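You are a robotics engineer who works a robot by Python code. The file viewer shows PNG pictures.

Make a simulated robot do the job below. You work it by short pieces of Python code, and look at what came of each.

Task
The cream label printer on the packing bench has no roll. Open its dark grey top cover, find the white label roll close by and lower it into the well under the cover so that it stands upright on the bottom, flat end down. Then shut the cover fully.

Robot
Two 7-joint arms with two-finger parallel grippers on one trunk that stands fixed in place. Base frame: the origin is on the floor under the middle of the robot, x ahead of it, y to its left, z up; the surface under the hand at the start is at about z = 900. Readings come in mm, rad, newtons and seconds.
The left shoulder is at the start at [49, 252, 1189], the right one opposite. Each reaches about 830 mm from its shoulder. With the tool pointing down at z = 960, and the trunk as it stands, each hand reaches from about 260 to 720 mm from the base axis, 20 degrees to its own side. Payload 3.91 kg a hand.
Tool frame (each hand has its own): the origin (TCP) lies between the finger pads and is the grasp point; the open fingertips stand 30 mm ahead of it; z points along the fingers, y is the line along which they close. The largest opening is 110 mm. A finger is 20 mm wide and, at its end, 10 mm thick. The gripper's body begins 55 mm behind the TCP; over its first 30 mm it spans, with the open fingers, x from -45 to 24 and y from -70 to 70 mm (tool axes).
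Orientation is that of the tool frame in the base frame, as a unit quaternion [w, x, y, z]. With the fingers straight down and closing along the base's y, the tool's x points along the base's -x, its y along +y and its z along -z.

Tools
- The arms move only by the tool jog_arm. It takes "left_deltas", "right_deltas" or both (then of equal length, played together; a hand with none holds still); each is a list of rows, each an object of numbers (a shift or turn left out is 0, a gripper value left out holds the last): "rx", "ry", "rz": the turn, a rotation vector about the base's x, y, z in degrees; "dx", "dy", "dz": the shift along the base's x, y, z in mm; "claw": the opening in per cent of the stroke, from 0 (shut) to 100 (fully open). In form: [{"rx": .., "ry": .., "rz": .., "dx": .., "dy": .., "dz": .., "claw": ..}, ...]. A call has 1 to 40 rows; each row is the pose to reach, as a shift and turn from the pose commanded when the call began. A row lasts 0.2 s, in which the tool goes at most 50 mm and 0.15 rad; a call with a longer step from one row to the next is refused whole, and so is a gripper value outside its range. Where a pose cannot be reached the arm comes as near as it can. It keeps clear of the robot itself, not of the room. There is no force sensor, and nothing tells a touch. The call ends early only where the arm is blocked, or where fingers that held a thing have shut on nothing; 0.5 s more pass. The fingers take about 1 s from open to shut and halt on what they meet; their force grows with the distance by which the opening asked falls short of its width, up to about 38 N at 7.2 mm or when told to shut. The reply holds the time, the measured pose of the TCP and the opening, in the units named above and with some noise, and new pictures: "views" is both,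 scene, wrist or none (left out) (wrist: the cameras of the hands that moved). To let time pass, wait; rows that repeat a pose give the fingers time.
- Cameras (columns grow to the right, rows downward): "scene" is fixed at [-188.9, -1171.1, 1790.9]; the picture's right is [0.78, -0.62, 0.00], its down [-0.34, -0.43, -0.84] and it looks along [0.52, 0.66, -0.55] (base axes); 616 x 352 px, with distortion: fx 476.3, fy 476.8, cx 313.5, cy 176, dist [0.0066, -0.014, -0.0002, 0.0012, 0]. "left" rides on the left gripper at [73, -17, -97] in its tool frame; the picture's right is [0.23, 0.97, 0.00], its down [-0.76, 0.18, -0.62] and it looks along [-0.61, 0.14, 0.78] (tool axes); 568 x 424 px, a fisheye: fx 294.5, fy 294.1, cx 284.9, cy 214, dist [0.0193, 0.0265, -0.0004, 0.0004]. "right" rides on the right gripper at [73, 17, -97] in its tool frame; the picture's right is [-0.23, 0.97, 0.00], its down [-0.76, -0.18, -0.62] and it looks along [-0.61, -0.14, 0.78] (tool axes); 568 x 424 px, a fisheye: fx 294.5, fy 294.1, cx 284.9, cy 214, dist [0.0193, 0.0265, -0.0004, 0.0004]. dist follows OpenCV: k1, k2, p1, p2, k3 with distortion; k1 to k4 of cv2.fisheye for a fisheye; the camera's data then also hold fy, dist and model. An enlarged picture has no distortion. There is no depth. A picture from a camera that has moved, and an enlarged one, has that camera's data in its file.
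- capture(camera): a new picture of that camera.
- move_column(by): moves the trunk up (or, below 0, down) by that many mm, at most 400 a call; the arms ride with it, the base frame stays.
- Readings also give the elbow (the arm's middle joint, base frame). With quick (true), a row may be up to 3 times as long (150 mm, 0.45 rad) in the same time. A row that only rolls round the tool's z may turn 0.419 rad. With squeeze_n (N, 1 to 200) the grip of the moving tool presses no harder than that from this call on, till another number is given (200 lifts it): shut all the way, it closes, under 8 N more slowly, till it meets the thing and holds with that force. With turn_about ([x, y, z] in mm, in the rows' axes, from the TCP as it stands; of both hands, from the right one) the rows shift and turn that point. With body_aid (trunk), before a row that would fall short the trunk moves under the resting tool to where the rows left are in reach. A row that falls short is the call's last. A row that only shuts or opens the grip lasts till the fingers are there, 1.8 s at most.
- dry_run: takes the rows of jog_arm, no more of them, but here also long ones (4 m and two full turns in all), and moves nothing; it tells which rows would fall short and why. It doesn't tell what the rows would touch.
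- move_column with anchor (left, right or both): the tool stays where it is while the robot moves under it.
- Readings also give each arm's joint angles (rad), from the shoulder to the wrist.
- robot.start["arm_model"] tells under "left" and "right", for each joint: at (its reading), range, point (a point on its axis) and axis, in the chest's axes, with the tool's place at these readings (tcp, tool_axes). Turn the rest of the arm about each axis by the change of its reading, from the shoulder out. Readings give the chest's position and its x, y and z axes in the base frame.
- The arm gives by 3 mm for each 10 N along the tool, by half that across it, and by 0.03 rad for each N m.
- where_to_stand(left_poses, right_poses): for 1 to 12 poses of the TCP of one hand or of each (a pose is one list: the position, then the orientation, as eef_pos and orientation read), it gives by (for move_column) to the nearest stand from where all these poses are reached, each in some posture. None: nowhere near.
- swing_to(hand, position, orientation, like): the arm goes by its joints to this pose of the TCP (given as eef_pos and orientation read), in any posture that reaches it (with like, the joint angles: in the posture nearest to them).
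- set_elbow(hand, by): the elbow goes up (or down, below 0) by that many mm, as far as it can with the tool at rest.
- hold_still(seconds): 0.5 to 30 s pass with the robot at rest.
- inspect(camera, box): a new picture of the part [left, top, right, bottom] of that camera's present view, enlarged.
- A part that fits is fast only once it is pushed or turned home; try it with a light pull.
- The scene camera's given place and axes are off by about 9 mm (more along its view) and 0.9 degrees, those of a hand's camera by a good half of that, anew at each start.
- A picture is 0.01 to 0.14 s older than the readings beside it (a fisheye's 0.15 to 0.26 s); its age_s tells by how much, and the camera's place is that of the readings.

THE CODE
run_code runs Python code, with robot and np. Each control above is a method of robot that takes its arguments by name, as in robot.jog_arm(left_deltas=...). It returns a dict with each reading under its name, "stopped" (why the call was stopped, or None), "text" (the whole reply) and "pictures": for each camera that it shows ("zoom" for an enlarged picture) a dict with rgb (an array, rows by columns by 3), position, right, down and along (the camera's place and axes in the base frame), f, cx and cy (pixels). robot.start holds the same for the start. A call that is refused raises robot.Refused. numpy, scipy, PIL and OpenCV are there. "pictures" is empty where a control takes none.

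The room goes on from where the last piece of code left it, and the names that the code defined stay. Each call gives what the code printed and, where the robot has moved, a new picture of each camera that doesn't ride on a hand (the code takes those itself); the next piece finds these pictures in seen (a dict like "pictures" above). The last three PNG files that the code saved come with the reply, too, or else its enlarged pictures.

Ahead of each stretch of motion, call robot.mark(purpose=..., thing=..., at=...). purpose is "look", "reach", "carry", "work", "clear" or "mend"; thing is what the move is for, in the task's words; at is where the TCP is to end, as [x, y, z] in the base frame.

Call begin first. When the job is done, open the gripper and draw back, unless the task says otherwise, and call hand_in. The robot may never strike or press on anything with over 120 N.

Request:
begin()

```text
The code runs in /workdir/runs/start0.
time: 0.0
left_eef_pos: [432.6, -3.8, 1272.2]
left_orientation: [0.0, -0.001, 1.0, -0.001]
left_gripper_width: 109.9
left_joint angles: [2.499, 0.148, -1.484, 1.356, -1.049, 1.833, -1.836]
left_elbow: [331.1, 271.3, 1369.0]
right_eef_pos: [288.6, -322.3, 1293.4]
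right_orientation: [0.0, 0.0, 1.0, 0.0]
right_gripper_width: 110.1
right_joint angles: [0.461, 2.227, 0.574, 2.04, -0.67, 1.749, -2.414]
right_elbow: [53.8, -507.2, 1404.7]
trunk travel left (down, up): [-447.0, 67.0]
chest position: [29.5, -0.0, 1195.8]
chest axes: [[0.933, 0.0, -0.3598], [0.0, 1.0, 0.0], [0.3598, 0.0, 0.933]]
at 0 s; pictures: scene
```

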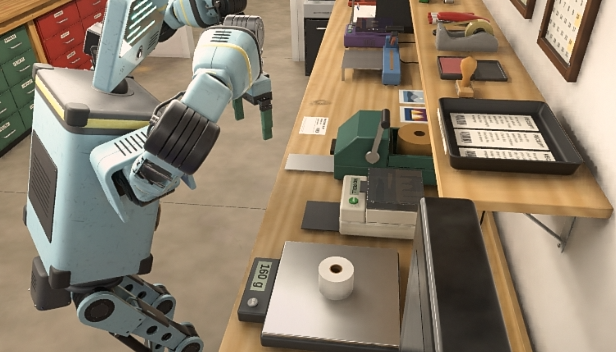

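```python
from PIL import Image
import json
def save(p,name,scale=1):
    im=Image.fromarray(p['rgb'].astype(np.uint8))
    if scale!=1: im=im.resize((int(im.width*scale),int(im.height*scale)),Image.LANCZOS)
    im.save(name)
print(robot.start.keys())
print(robot.start['arm_model'])
r=robot.inspect(camera='scene',box=[290,140,450,250]); z1=r['pictures']['zoom']; save(z1,'z1.png')
print(r['text']); print({k:v for k,v in z1.items() if k!='rgb'}, z1['rgb'].shape)
r=robot.capture(camera='left'); l0=r['pictures']['left']; save(l0,'l0.png',2)
r=robot.capture(camera='right'); r0=r['pictures']['right']; save(r0,'r0.png',2)
print({k:v for k,v in r0.items() if k!='rgb'})
```

```text
dict_keys(['stopped', 'text', 'time', 'left_eef_pos', 'left_orientation', 'left_gripper_width', 'left_joint angles', 'left_elbow', 'right_eef_pos', 'right_orientation', 'right_gripper_width', 'right_joint angles', 'right_elbow', 'trunk travel left (down, up)', 'chest position', 'chest axes', 'pictures', 'arm_model'])
{'left': {'at': [2.49879, 0.1487, -1.48405, 1.35664, -1.04894, 1.83277, -1.83678], 'range': [[-1.15192, 2.96706], [-0.40143, 2.56563], [-2.56563, 2.56563], [0.03491, 2.51327], [-2.86234, 2.86234], [-2.00713, 2.00713], [-3.00197, 3.00197]], 'point': [[20.0, 182.0, 0.0], [20.0, 252.0, 0.0], [79.2, 266.8, 79.0], [217.9, 271.7, 268.5], [249.4, 190.8, 323.5], [279.6, -3.7, 393.4], [299.4, -3.8, 342.1]], 'axis': [[0.0, -1.0, 0.0], [-0.8004, 0.0, 0.5995], [-0.5928, -0.1481, -0.7916], [0.8051, -0.0857, -0.5869], [-0.1447, 0.9313, -0.3344], [0.9, 0.2643, 0.3466], [-0.3597, 0.001, 0.9331]], 'slides': [False, False, False, False, False, False, False], 'tcp': [347.9, -3.9, 216.1], 'tool_axes': [[-0.9331, -0.0016, -0.3597], [-0.0011, 1.0, -0.0015], [0.3597, -0.001, -0.9331]]}, 'right': {'at': [0.46164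, 2.22617, 0.57474, 2.04046, -0.67108, 1.74934, -2.41396], 'range': [[-1.15192, 2.96706], [-0.40143, 2.56563], [-2.56563, 2.56563], [0.03491, 2.51327], [-2.86234, 2.86234], [-2.00713, 2.00713], [-3.00197, 3.00197]], 'point': [[20.0, -182.0, 0.0], [20.0, -252.0, 0.0], [-7.1, -331.2, 54.5], [-53.5, -505.9, 204.4], [7.9, -458.3, 271.6], [137.8, -321.6, 361.6], [157.6, -321.6, 310.2]], 'axis': [[0.0, -1.0, 0.0], [-0.8954, 0.0, -0.4453], [-0.2714, -0.7928, 0.5457], [-0.783, 0.5116, 0.3537], [0.6219, 0.6542, 0.4304], [-0.6202, 0.747, -0.2393], [0.3601, 0.0001, -0.9329]], 'slides': [False, False, False, False, False, False, False], 'tcp': [206.3, -321.6, 184.3], 'tool_axes': [[-0.9329, 0.0003, -0.3601], [0.0003, 1.0, 0.0002], [0.3601, 0.0001, -0.9329]]}}
3.21 times; it has an f, cx and cy of its own
{'position': array([ -188.9, -1171.1,  1790.9]), 'right': array([ 0.7839, -0.6209,  0.    ]), 'down': array([-0.3407, -0.4302, -0.836 ]), 'along': array([ 0.519 ,  0.6553, -0.5488]), 'f': 1529.6, 'cx': 126.9, 'cy': 115.4, 'age_s': 0.062} (353, 616, 3)
{'position': array([ 216.6, -305.1, 1390.7]), 'right': array([ 2.290e-01,  9.734e-01, -1.000e-04]), 'down': array([ 0.7604, -0.1789,  0.6244]), 'along': array([ 0.6078, -0.1431, -0.7811]), 'f': 294.5, 'cx': 284.9, 'cy': 214.0, 'fy': 294.1, 'dist': array([ 0.0193,  0.0265, -0.0004,  0.0004]), 'model': 'fisheye', 'age_s': 0.187}
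at 0 s; pictures: z1.png, l0.png, r0.png
```

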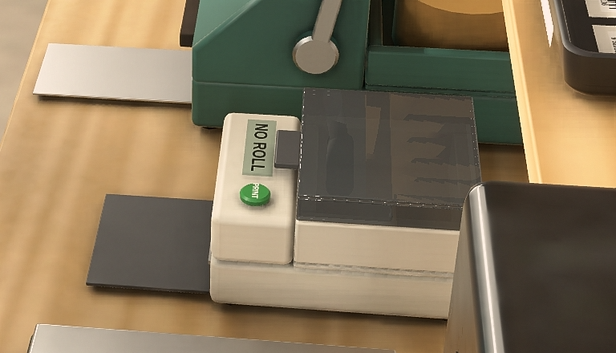

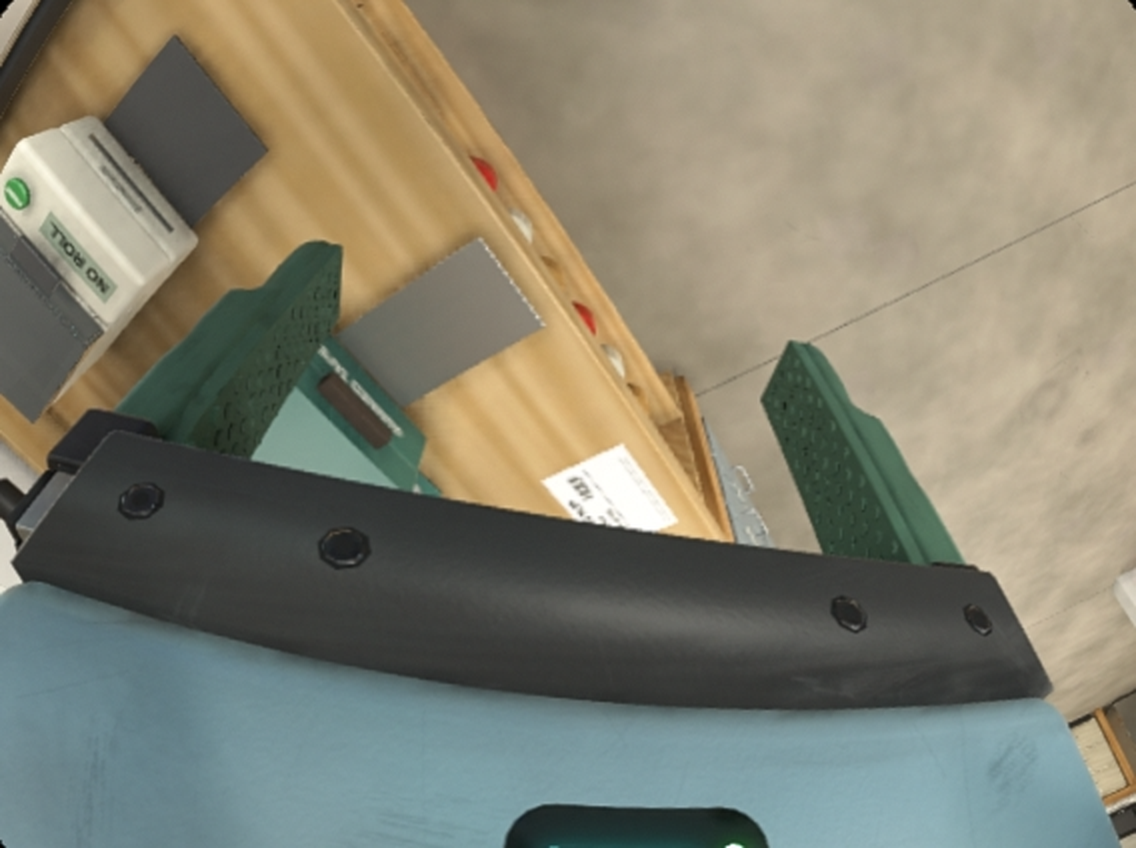

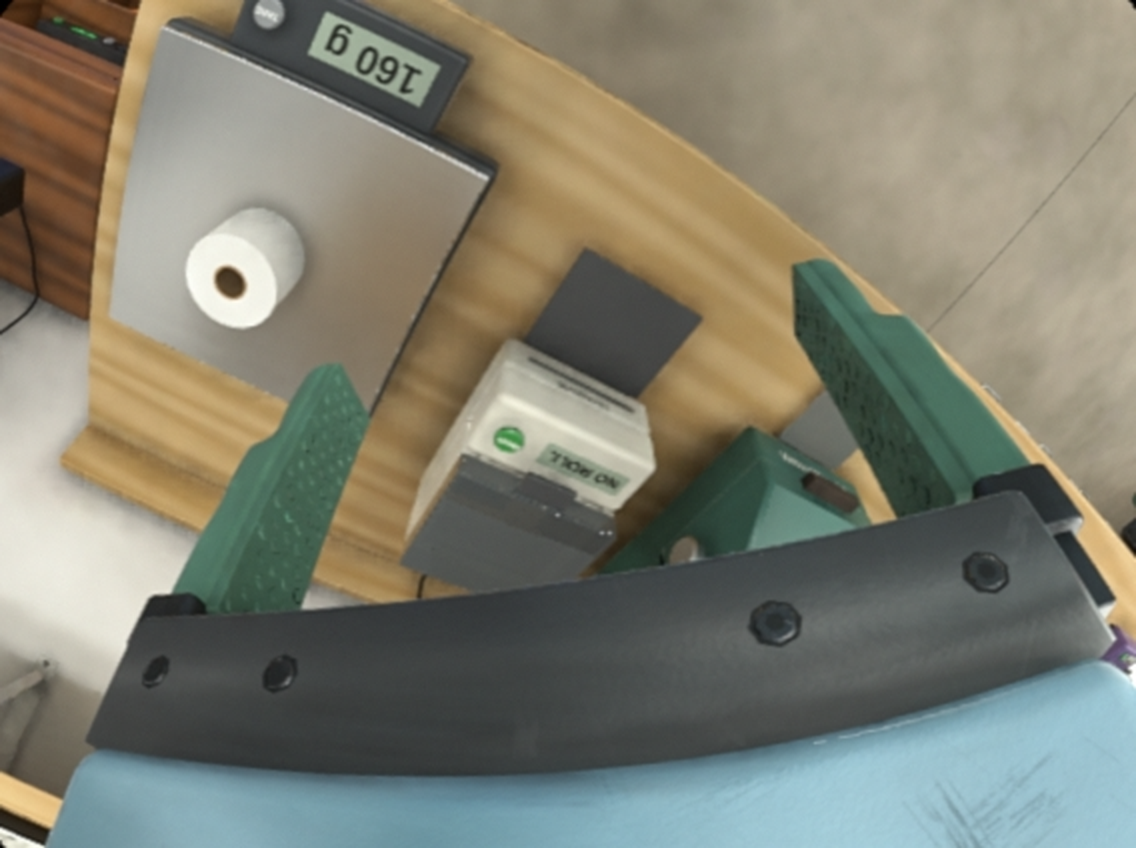

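```python
r=robot.inspect(camera='right',box=[190,160,340,305]); zr=r['pictures']['zoom']; save(zr,'zr.png',2)
print(r['text']); print({k:v for k,v in zr.items() if k!='rgb'}, zr['rgb'].shape)
r=robot.inspect(camera='left',box=[0,50,120,220]); zl=r['pictures']['zoom']; save(zl,'zl.png',2)
print(r['text']); print({k:v for k,v in zl.items() if k!='rgb'}, zl['rgb'].shape)
r=robot.inspect(camera='scene',box=[332,160,440,222]); zs=r['pictures']['zoom']; save(zs,'zs.png',2)
print(r['text']); print({k:v for k,v in zs.items() if k!='rgb'}, zs['rgb'].shape)
```

```text
3.58 times; it has an f, cx and cy of its own
{'position': array([ 216.6, -305.1, 1390.7]), 'right': array([ 2.290e-01,  9.734e-01, -1.000e-04]), 'down': array([ 0.7604, -0.1789,  0.6244]), 'along': array([ 0.6078, -0.1431, -0.7811]), 'f': 1054.2, 'cx': 362.0, 'cy': 211.0, 'age_s': 0.187} (568, 568, 3)
2.10 times; it has an f, cx and cy of its own
{'position': array([ 359.9,  -21.9, 1368.7]), 'right': array([-2.290e-01,  9.734e-01,  4.000e-04]), 'down': array([0.7625, 0.1792, 0.6217]), 'along': array([ 0.6052,  0.1427, -0.7833]), 'f': 617.5, 'cx': 950.7, 'cy': 549.0, 'age_s': 0.168} (568, 568, 3)
5.70 times; it has an f, cx and cy of its own
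{'position': array([ -188.9, -1171.1,  1790.9]), 'right': array([ 0.7839, -0.6209,  0.    ]), 'down': array([-0.3407, -0.4302, -0.836 ]), 'along': array([ 0.519 ,  0.6553, -0.5488]), 'f': 2713.1, 'cx': -104.8, 'cy': 90.9, 'age_s': 0.062} (353, 616, 3)
at 0 s; pictures: zr.png, zl.png, zs.png
```

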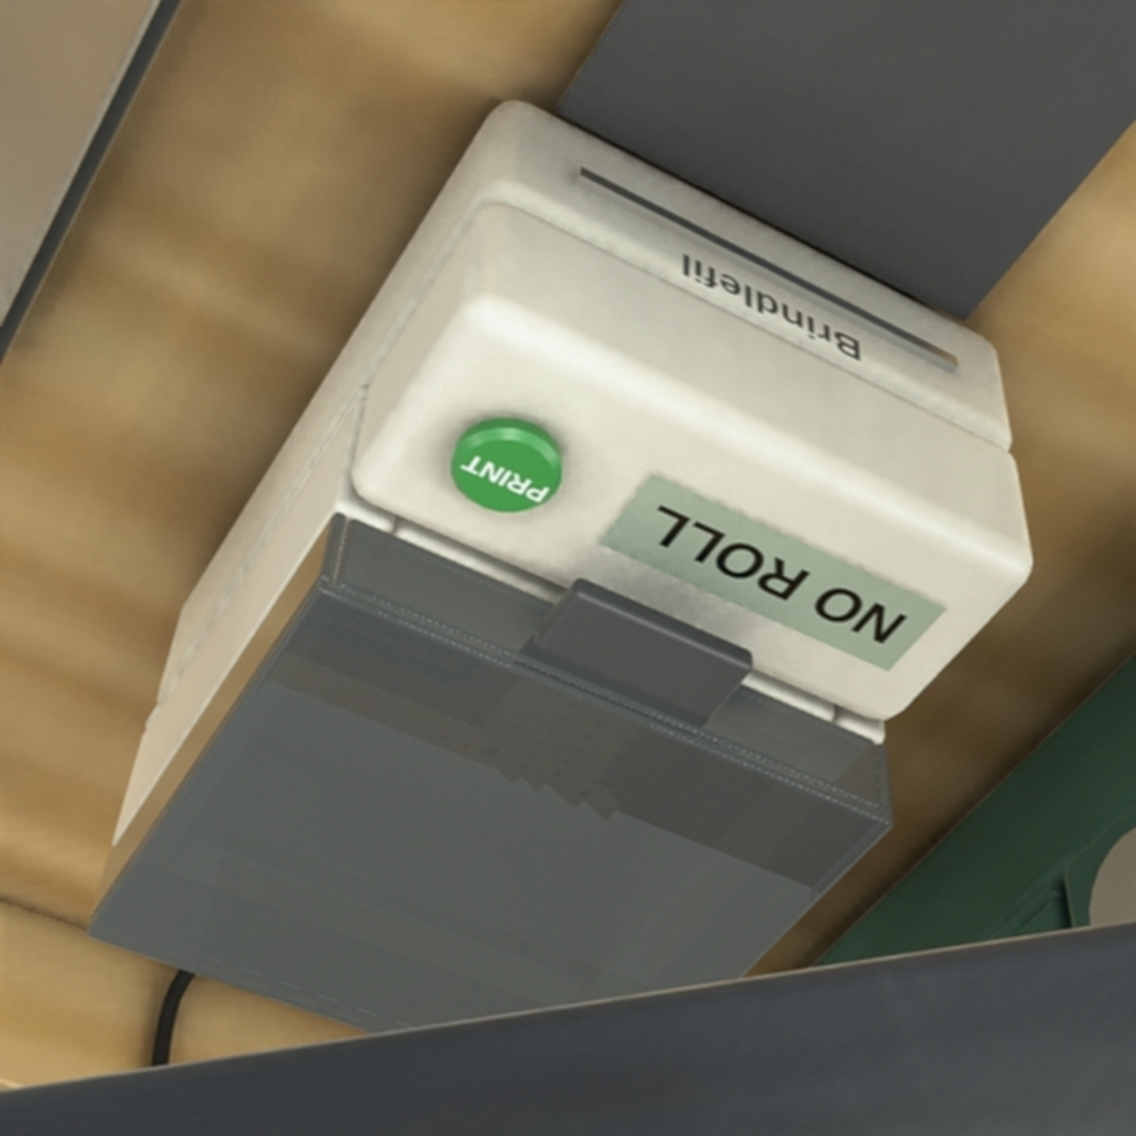

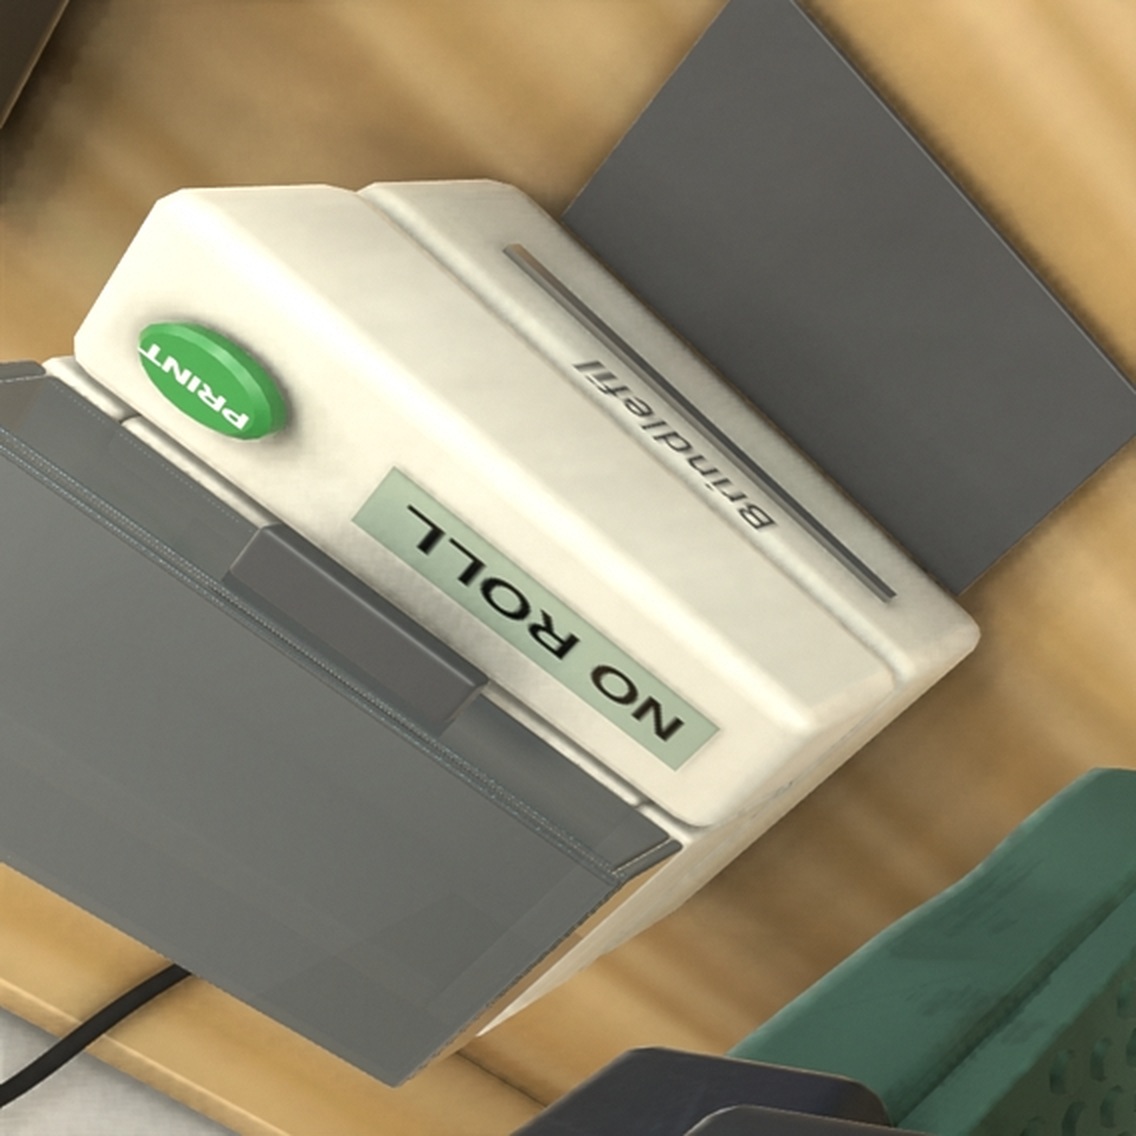

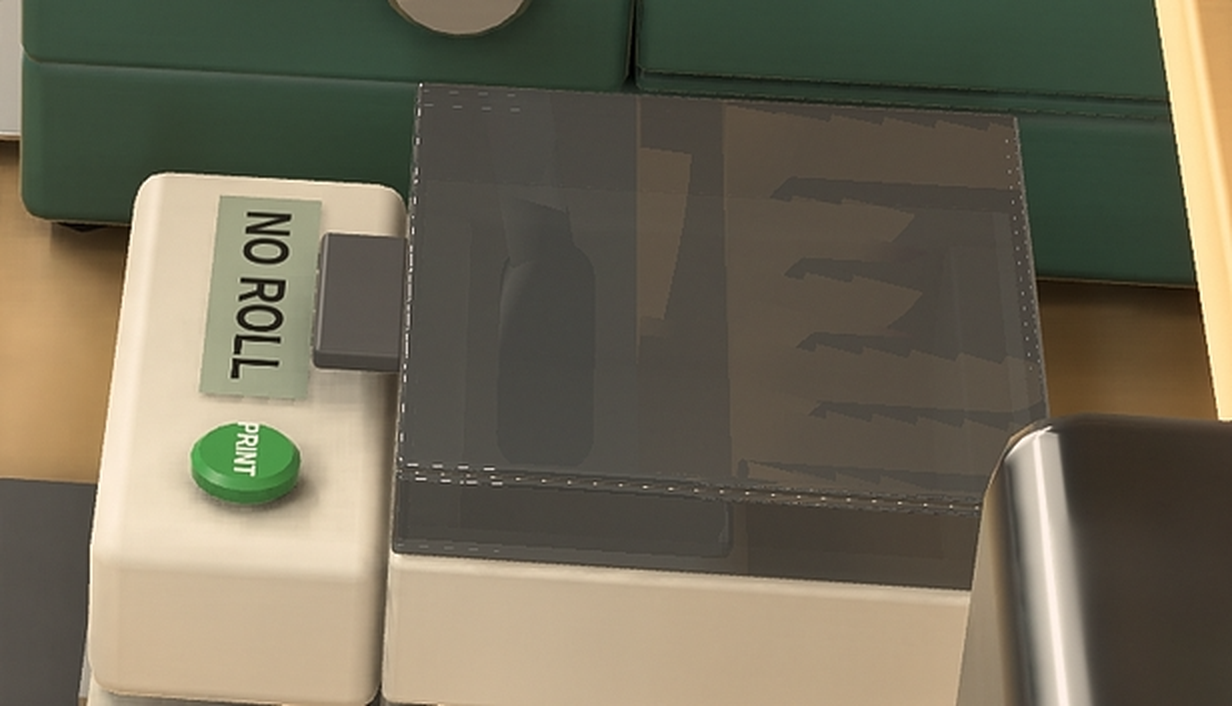

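```python
import cv2
from scipy.spatial.transform import Rotation as Rot
from scipy.optimize import least_squares
np.set_printoptions(precision=2,suppress=True)
def camR(p): return np.array([p['right'],p['down'],p['along']]).T
def nrm(p,u,v):
    if 'dist' in p and p.get('dist') is not None:
        K=np.array([[p['f'],0,p['cx']],[0,p.get('fy',p['f']),p['cy']],[0,0,1.]])
        pt=np.array([[[u,v]]],float)
        if p.get('model')=='fisheye': q=cv2.fisheye.undistortPoints(pt,K,np.array(p['dist'],float))
        else: q=cv2.undistortPoints(pt,K,np.array(p['dist'],float))
        x,y=q[0,0]
    else: x,y=(u-p['cx'])/p['f'],(v-p['cy'])/p['f']
    d=np.array([x,y,1.]); return d/np.linalg.norm(d)
def ray(p,u,v,s=1):
    u=(u+.5)/s-.5; v=(v+.5)/s-.5
    return np.array(p['position'],float), camR(p)@nrm(p,u,v)
def tri(rays):
    A=np.zeros((3,3));b=np.zeros(3)
    for o,d in rays:
        M=np.eye(3)-np.outer(d,d);A+=M;b+=M@o
    X=np.linalg.solve(A,b)
    return X,[np.linalg.norm(np.cross(X-o,d)) for o,d in rays]
def onz(p,u,v,z,s=1):
    o,d=ray(p,u,v,s); return o+d*(z-o[2])/d[2]
obs={
'cTFR':[(zr,320,587),(zs,397,475)],
'cTFL':[(zr,891,824),(zl,620,884),(zs,419,84)],
'cTBL':[(zl,397,1086),(zs,1017,116)],
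'cBFR':[(zr,335,513),(zs,392,551),(zl,42,363)],
'cBFL':[(zr,884,742),(zl,682,845)],
'dFR':[(zr,654,472),(zl,394,466),(zs,198,394)],
'dFL':[(zr,946,603),(zl,720,728),(zs,219,196)],
'dBL':[(zr,890,670),(zl,677,771),(zs,321,201)],
'dBR':[(zr,599,543),(zl,351,521),(zs,307,399)],
'tFR':[(zr,575,590),(zl,260,535),(zs,314,355)],
'tFL':[(zr,750,668),(zl,482,690),(zs,322,234)],
'tBR':[(zr,533,643),(zl,230,572),(zs,403,358)],
'tBL':[(zr,708,722),(zl,448,722),(zs,407,237)],
}
for k,v in obs.items():
    X,e=tri([ray(p,u,w,2) for p,u,w in v]); print(k,X,np.array(e))
r=robot.inspect(camera='right',box=[75,90,170,180]); zr2=r['pictures']['zoom']; save(zr2,'zr2.png',2)
r=robot.inspect(camera='scene',box=[225,230,440,352]); zs2=r['pictures']['zoom']; save(zs2,'zs2.png',2)
r=robot.inspect(camera='scene',box=[280,80,616,300]); zs3=r['pictures']['zoom']; save(zs3,'zs3.png',2)
```

```text
cTFR [ 529.21 -472.77 1045.46] [14.39 14.39]
cTFL [ 636.69 -360.07 1043.52] [10.52 13.91 24.37]
cTBL [ 744.79 -467.19 1048.11] [19.62 19.62]
cBFR [ 523.94 -470.18 1018.11] [ 9.33 22.37 13.35]
cBFL [ 625.71 -358.46 1010.64] [0.53 0.52]
dFR [ 530.54 -394.69 1017.68] [10.26 12.68 22.85]
dFL [ 590.32 -335.74 1017.39] [11.73 12.8  24.49]
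dBL [ 609.35 -353.7  1017.2 ] [10.94 13.44 24.34]
dBR [ 549.17 -413.3  1017.56] [10.19 13.09 23.2 ]
tFR [ 547.95 -417.97 1034.58] [10.42 11.22 21.58]
tFL [ 582.85 -383.08 1034.28] [10.32 12.83 23.03]
tBR [ 562.25 -432.65 1034.26] [10.07 12.75 22.77]
tBL [ 597.27 -397.58 1034.49] [ 9.29 14.34 23.56]
at 0 s; pictures: zr2.png, zs2.png, zs3.png
```

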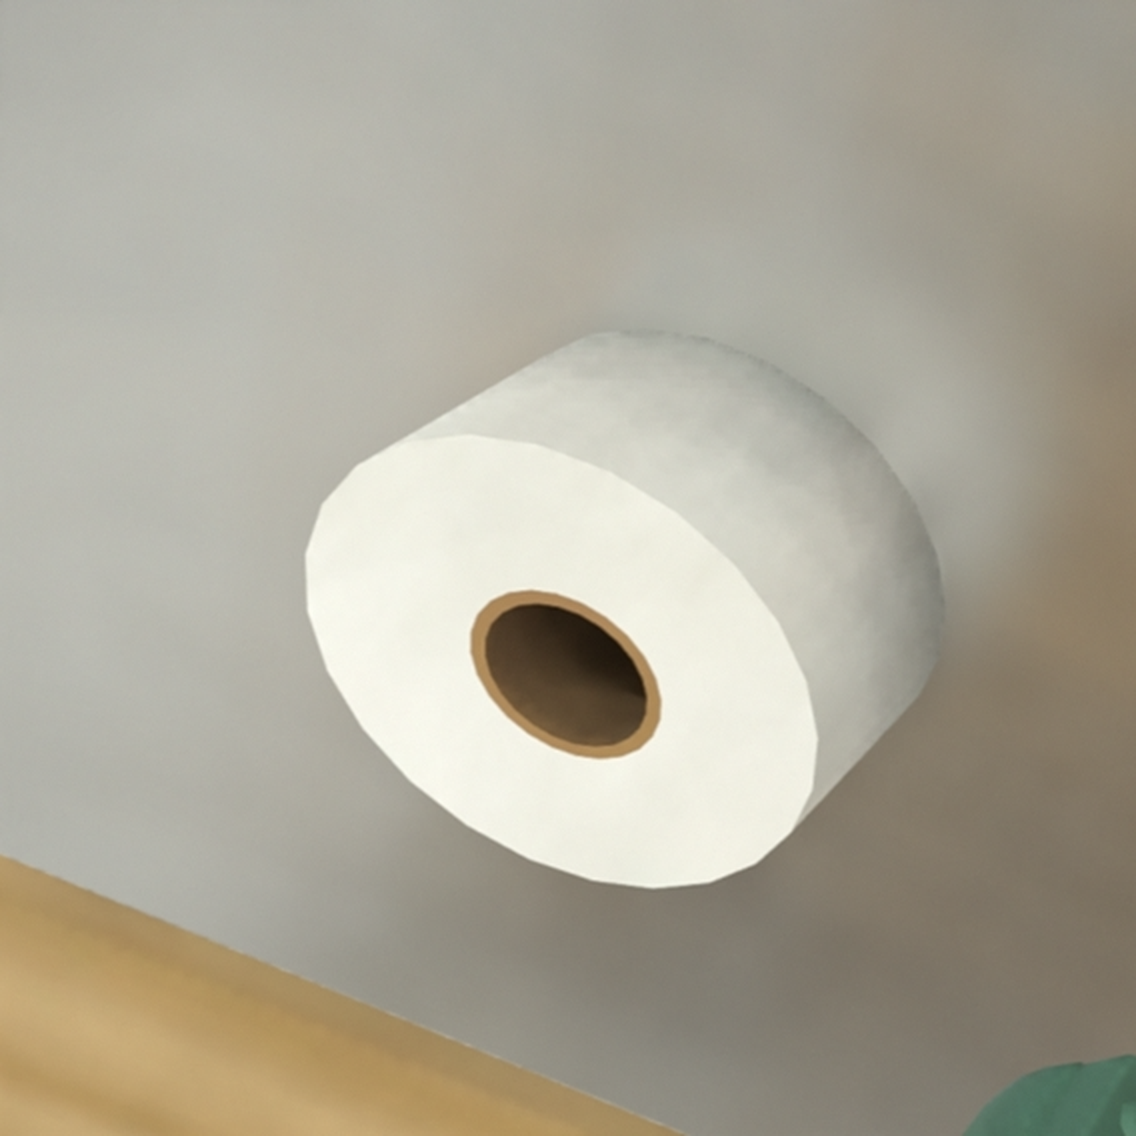

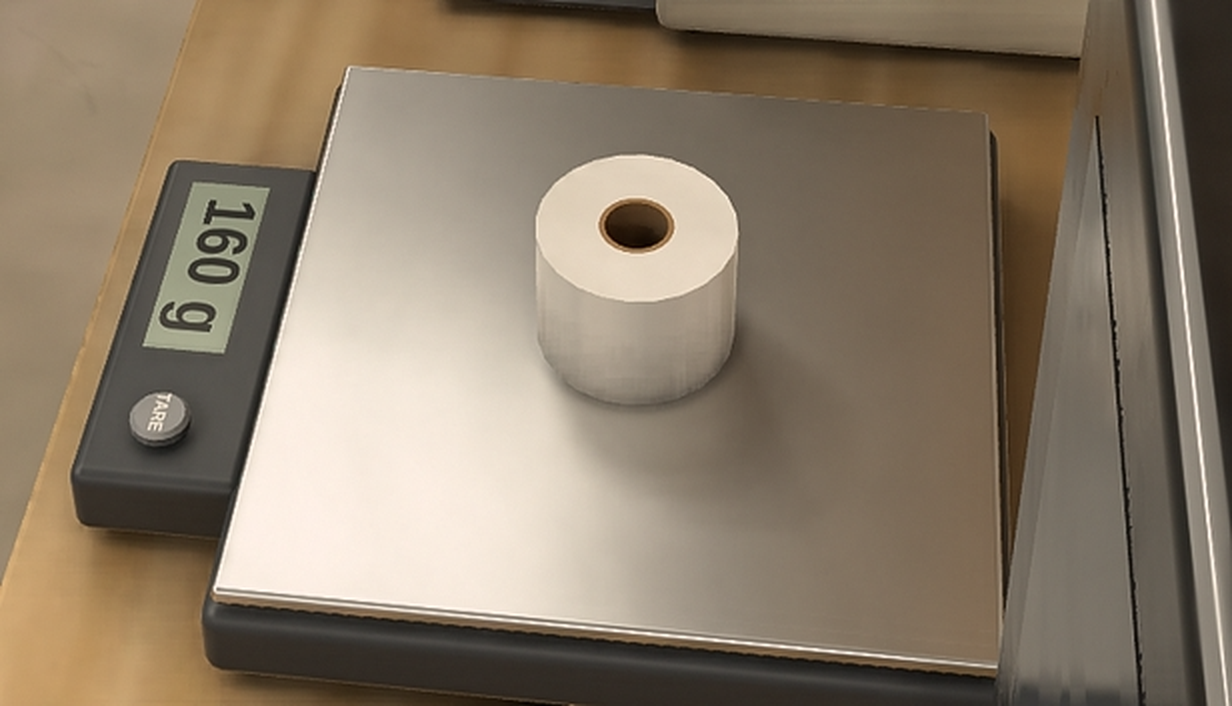

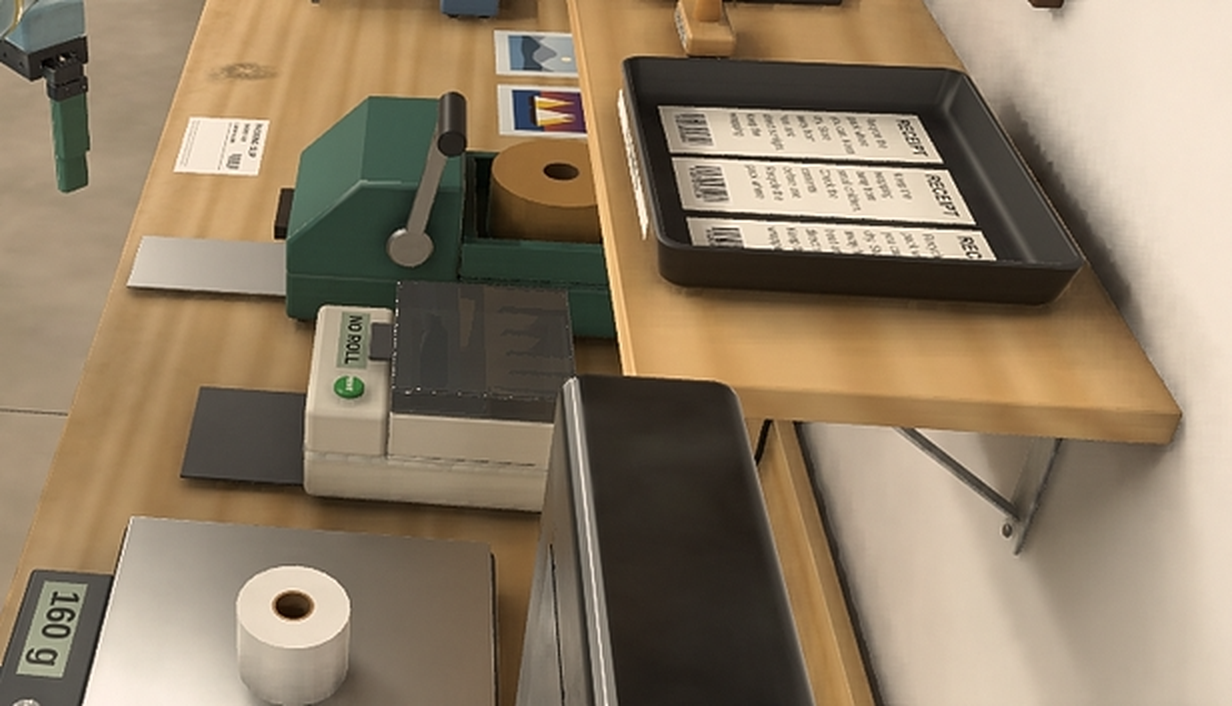

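```python
def zoom(cam,box,name,s=2):
    r=robot.inspect(camera=cam,box=box); p=r['pictures']['zoom']; save(p,name,s); return p
fr1=zoom('right',[120,165,210,255],'fr1.png')
fr2=zoom('right',[380,115,470,205],'fr2.png')
fs=zoom('scene',[190,75,320,150],'fs.png')
```

```text
at 0 s; pictures: fr1.png, fr2.png, fs.png
```

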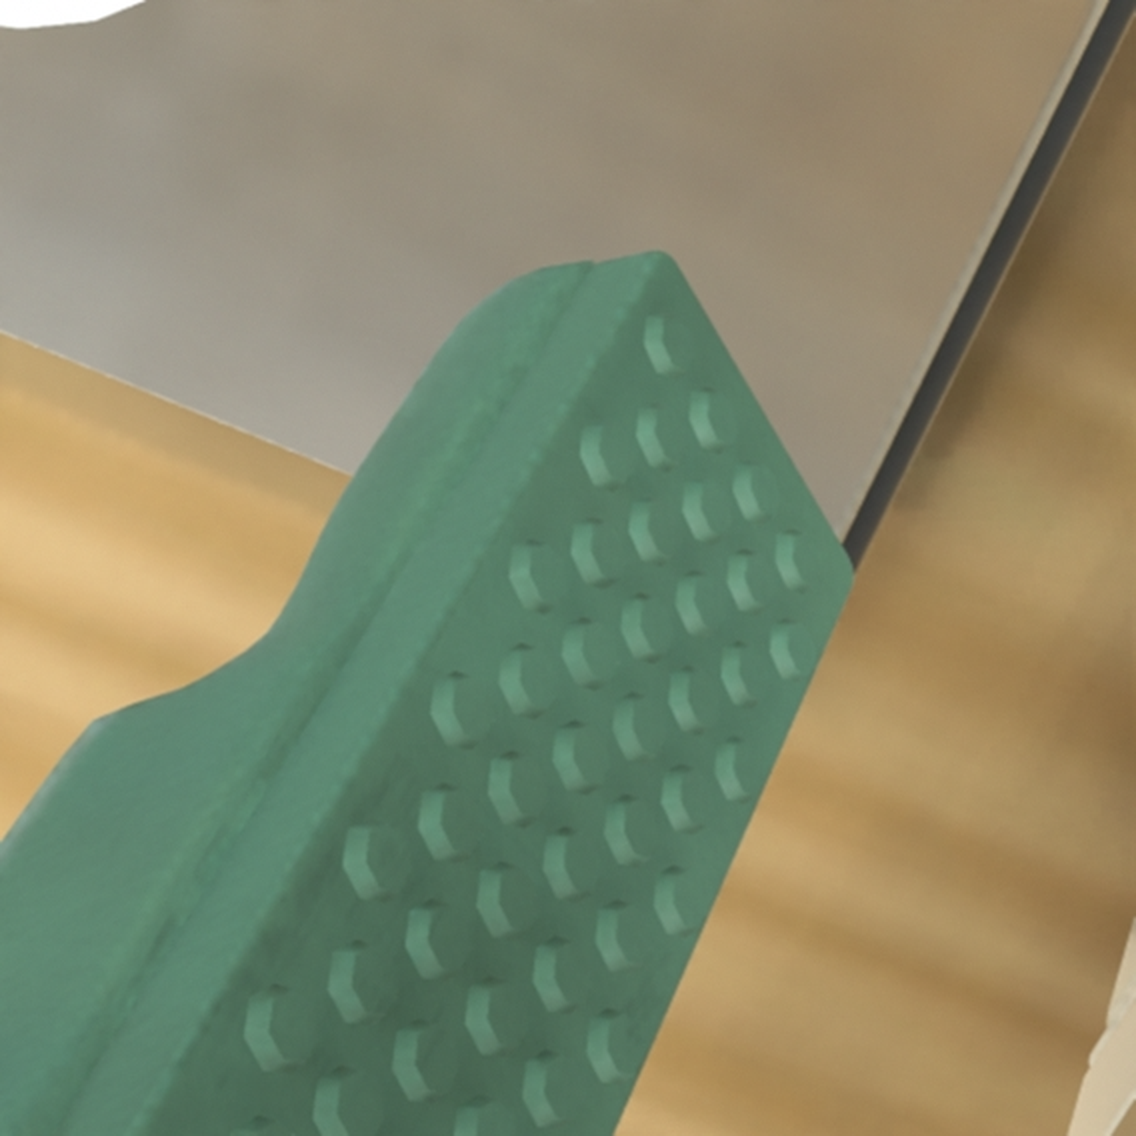

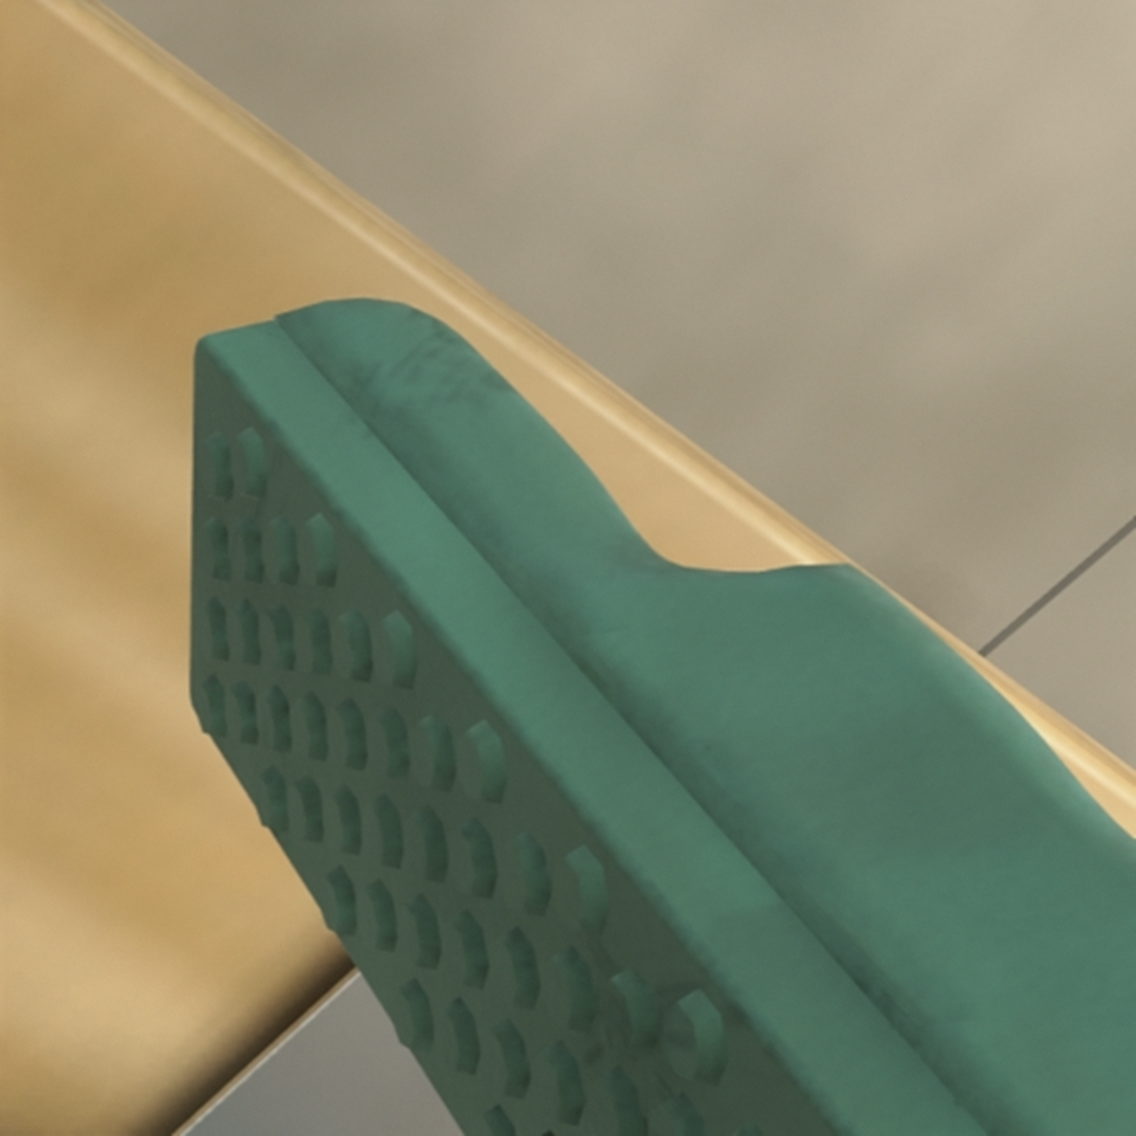

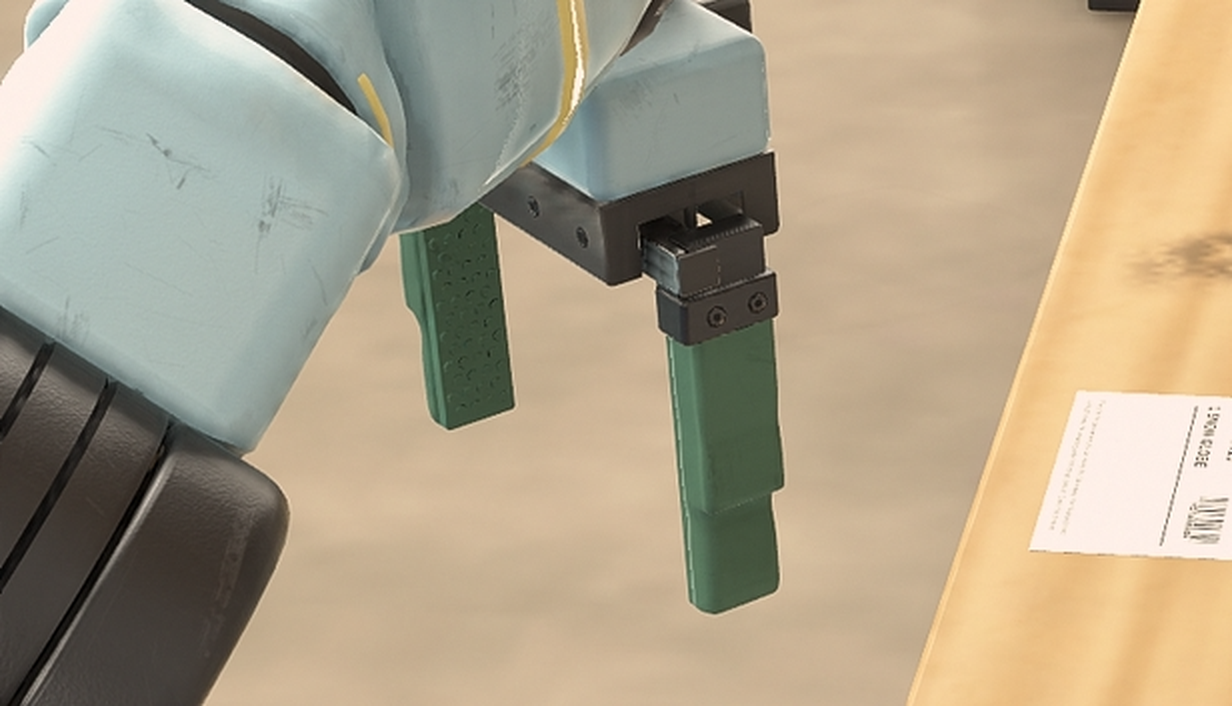

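```python
fl1=zoom('left',[110,105,200,195],'fl1.png',1)
fl2=zoom('left',[360,155,450,245],'fl2.png',1)
Image.fromarray(np.hstack([fl1['rgb'],fl2['rgb']])).save('fl.png')
import os; os.remove('fl1.png'); os.remove('fl2.png')
zr3=zoom('right',[70,0,360,210],'zr3.png')
zl3=zoom('left',[70,10,350,280],'zl3.png')
def proj(p,X,s=1):
    c=camR(p).T@(np.array(X,float)-p['position'])
    u=p['f']*c[0]/c[2]+p['cx']; v=p['f']*c[1]/c[2]+p['cy']
    return np.array([(u+.5)*s-.5,(v+.5)*s-.5])
def Rq(q): return Rot.from_quat([q[1],q[2],q[3],q[0]]).as_matrix()
S=robot.start
Pr=np.array(S['right_eef_pos']);Rr=Rq(S['right_orientation'])
for t in [(10,-55,30),(-10,-55,30),(10,55,30),(-10,55,30)]:
    X=Pr+Rr@t; print(t,proj(fr1 if t[1]<0 else fr2,X,2),proj(fs,X,2))
```

```text
(10, -55, 30) [762.44 207.71] [629.   695.93]
(-10, -55, 30) [941.01 533.88] [700.48 669.64]
(10, 55, 30) [147.84 342.83] [390.93 523.38]
(-10, 55, 30) [145.4  703.93] [460.05 500.34]
at 0 s; pictures: fl.png, zr3.png, zl3.png
```

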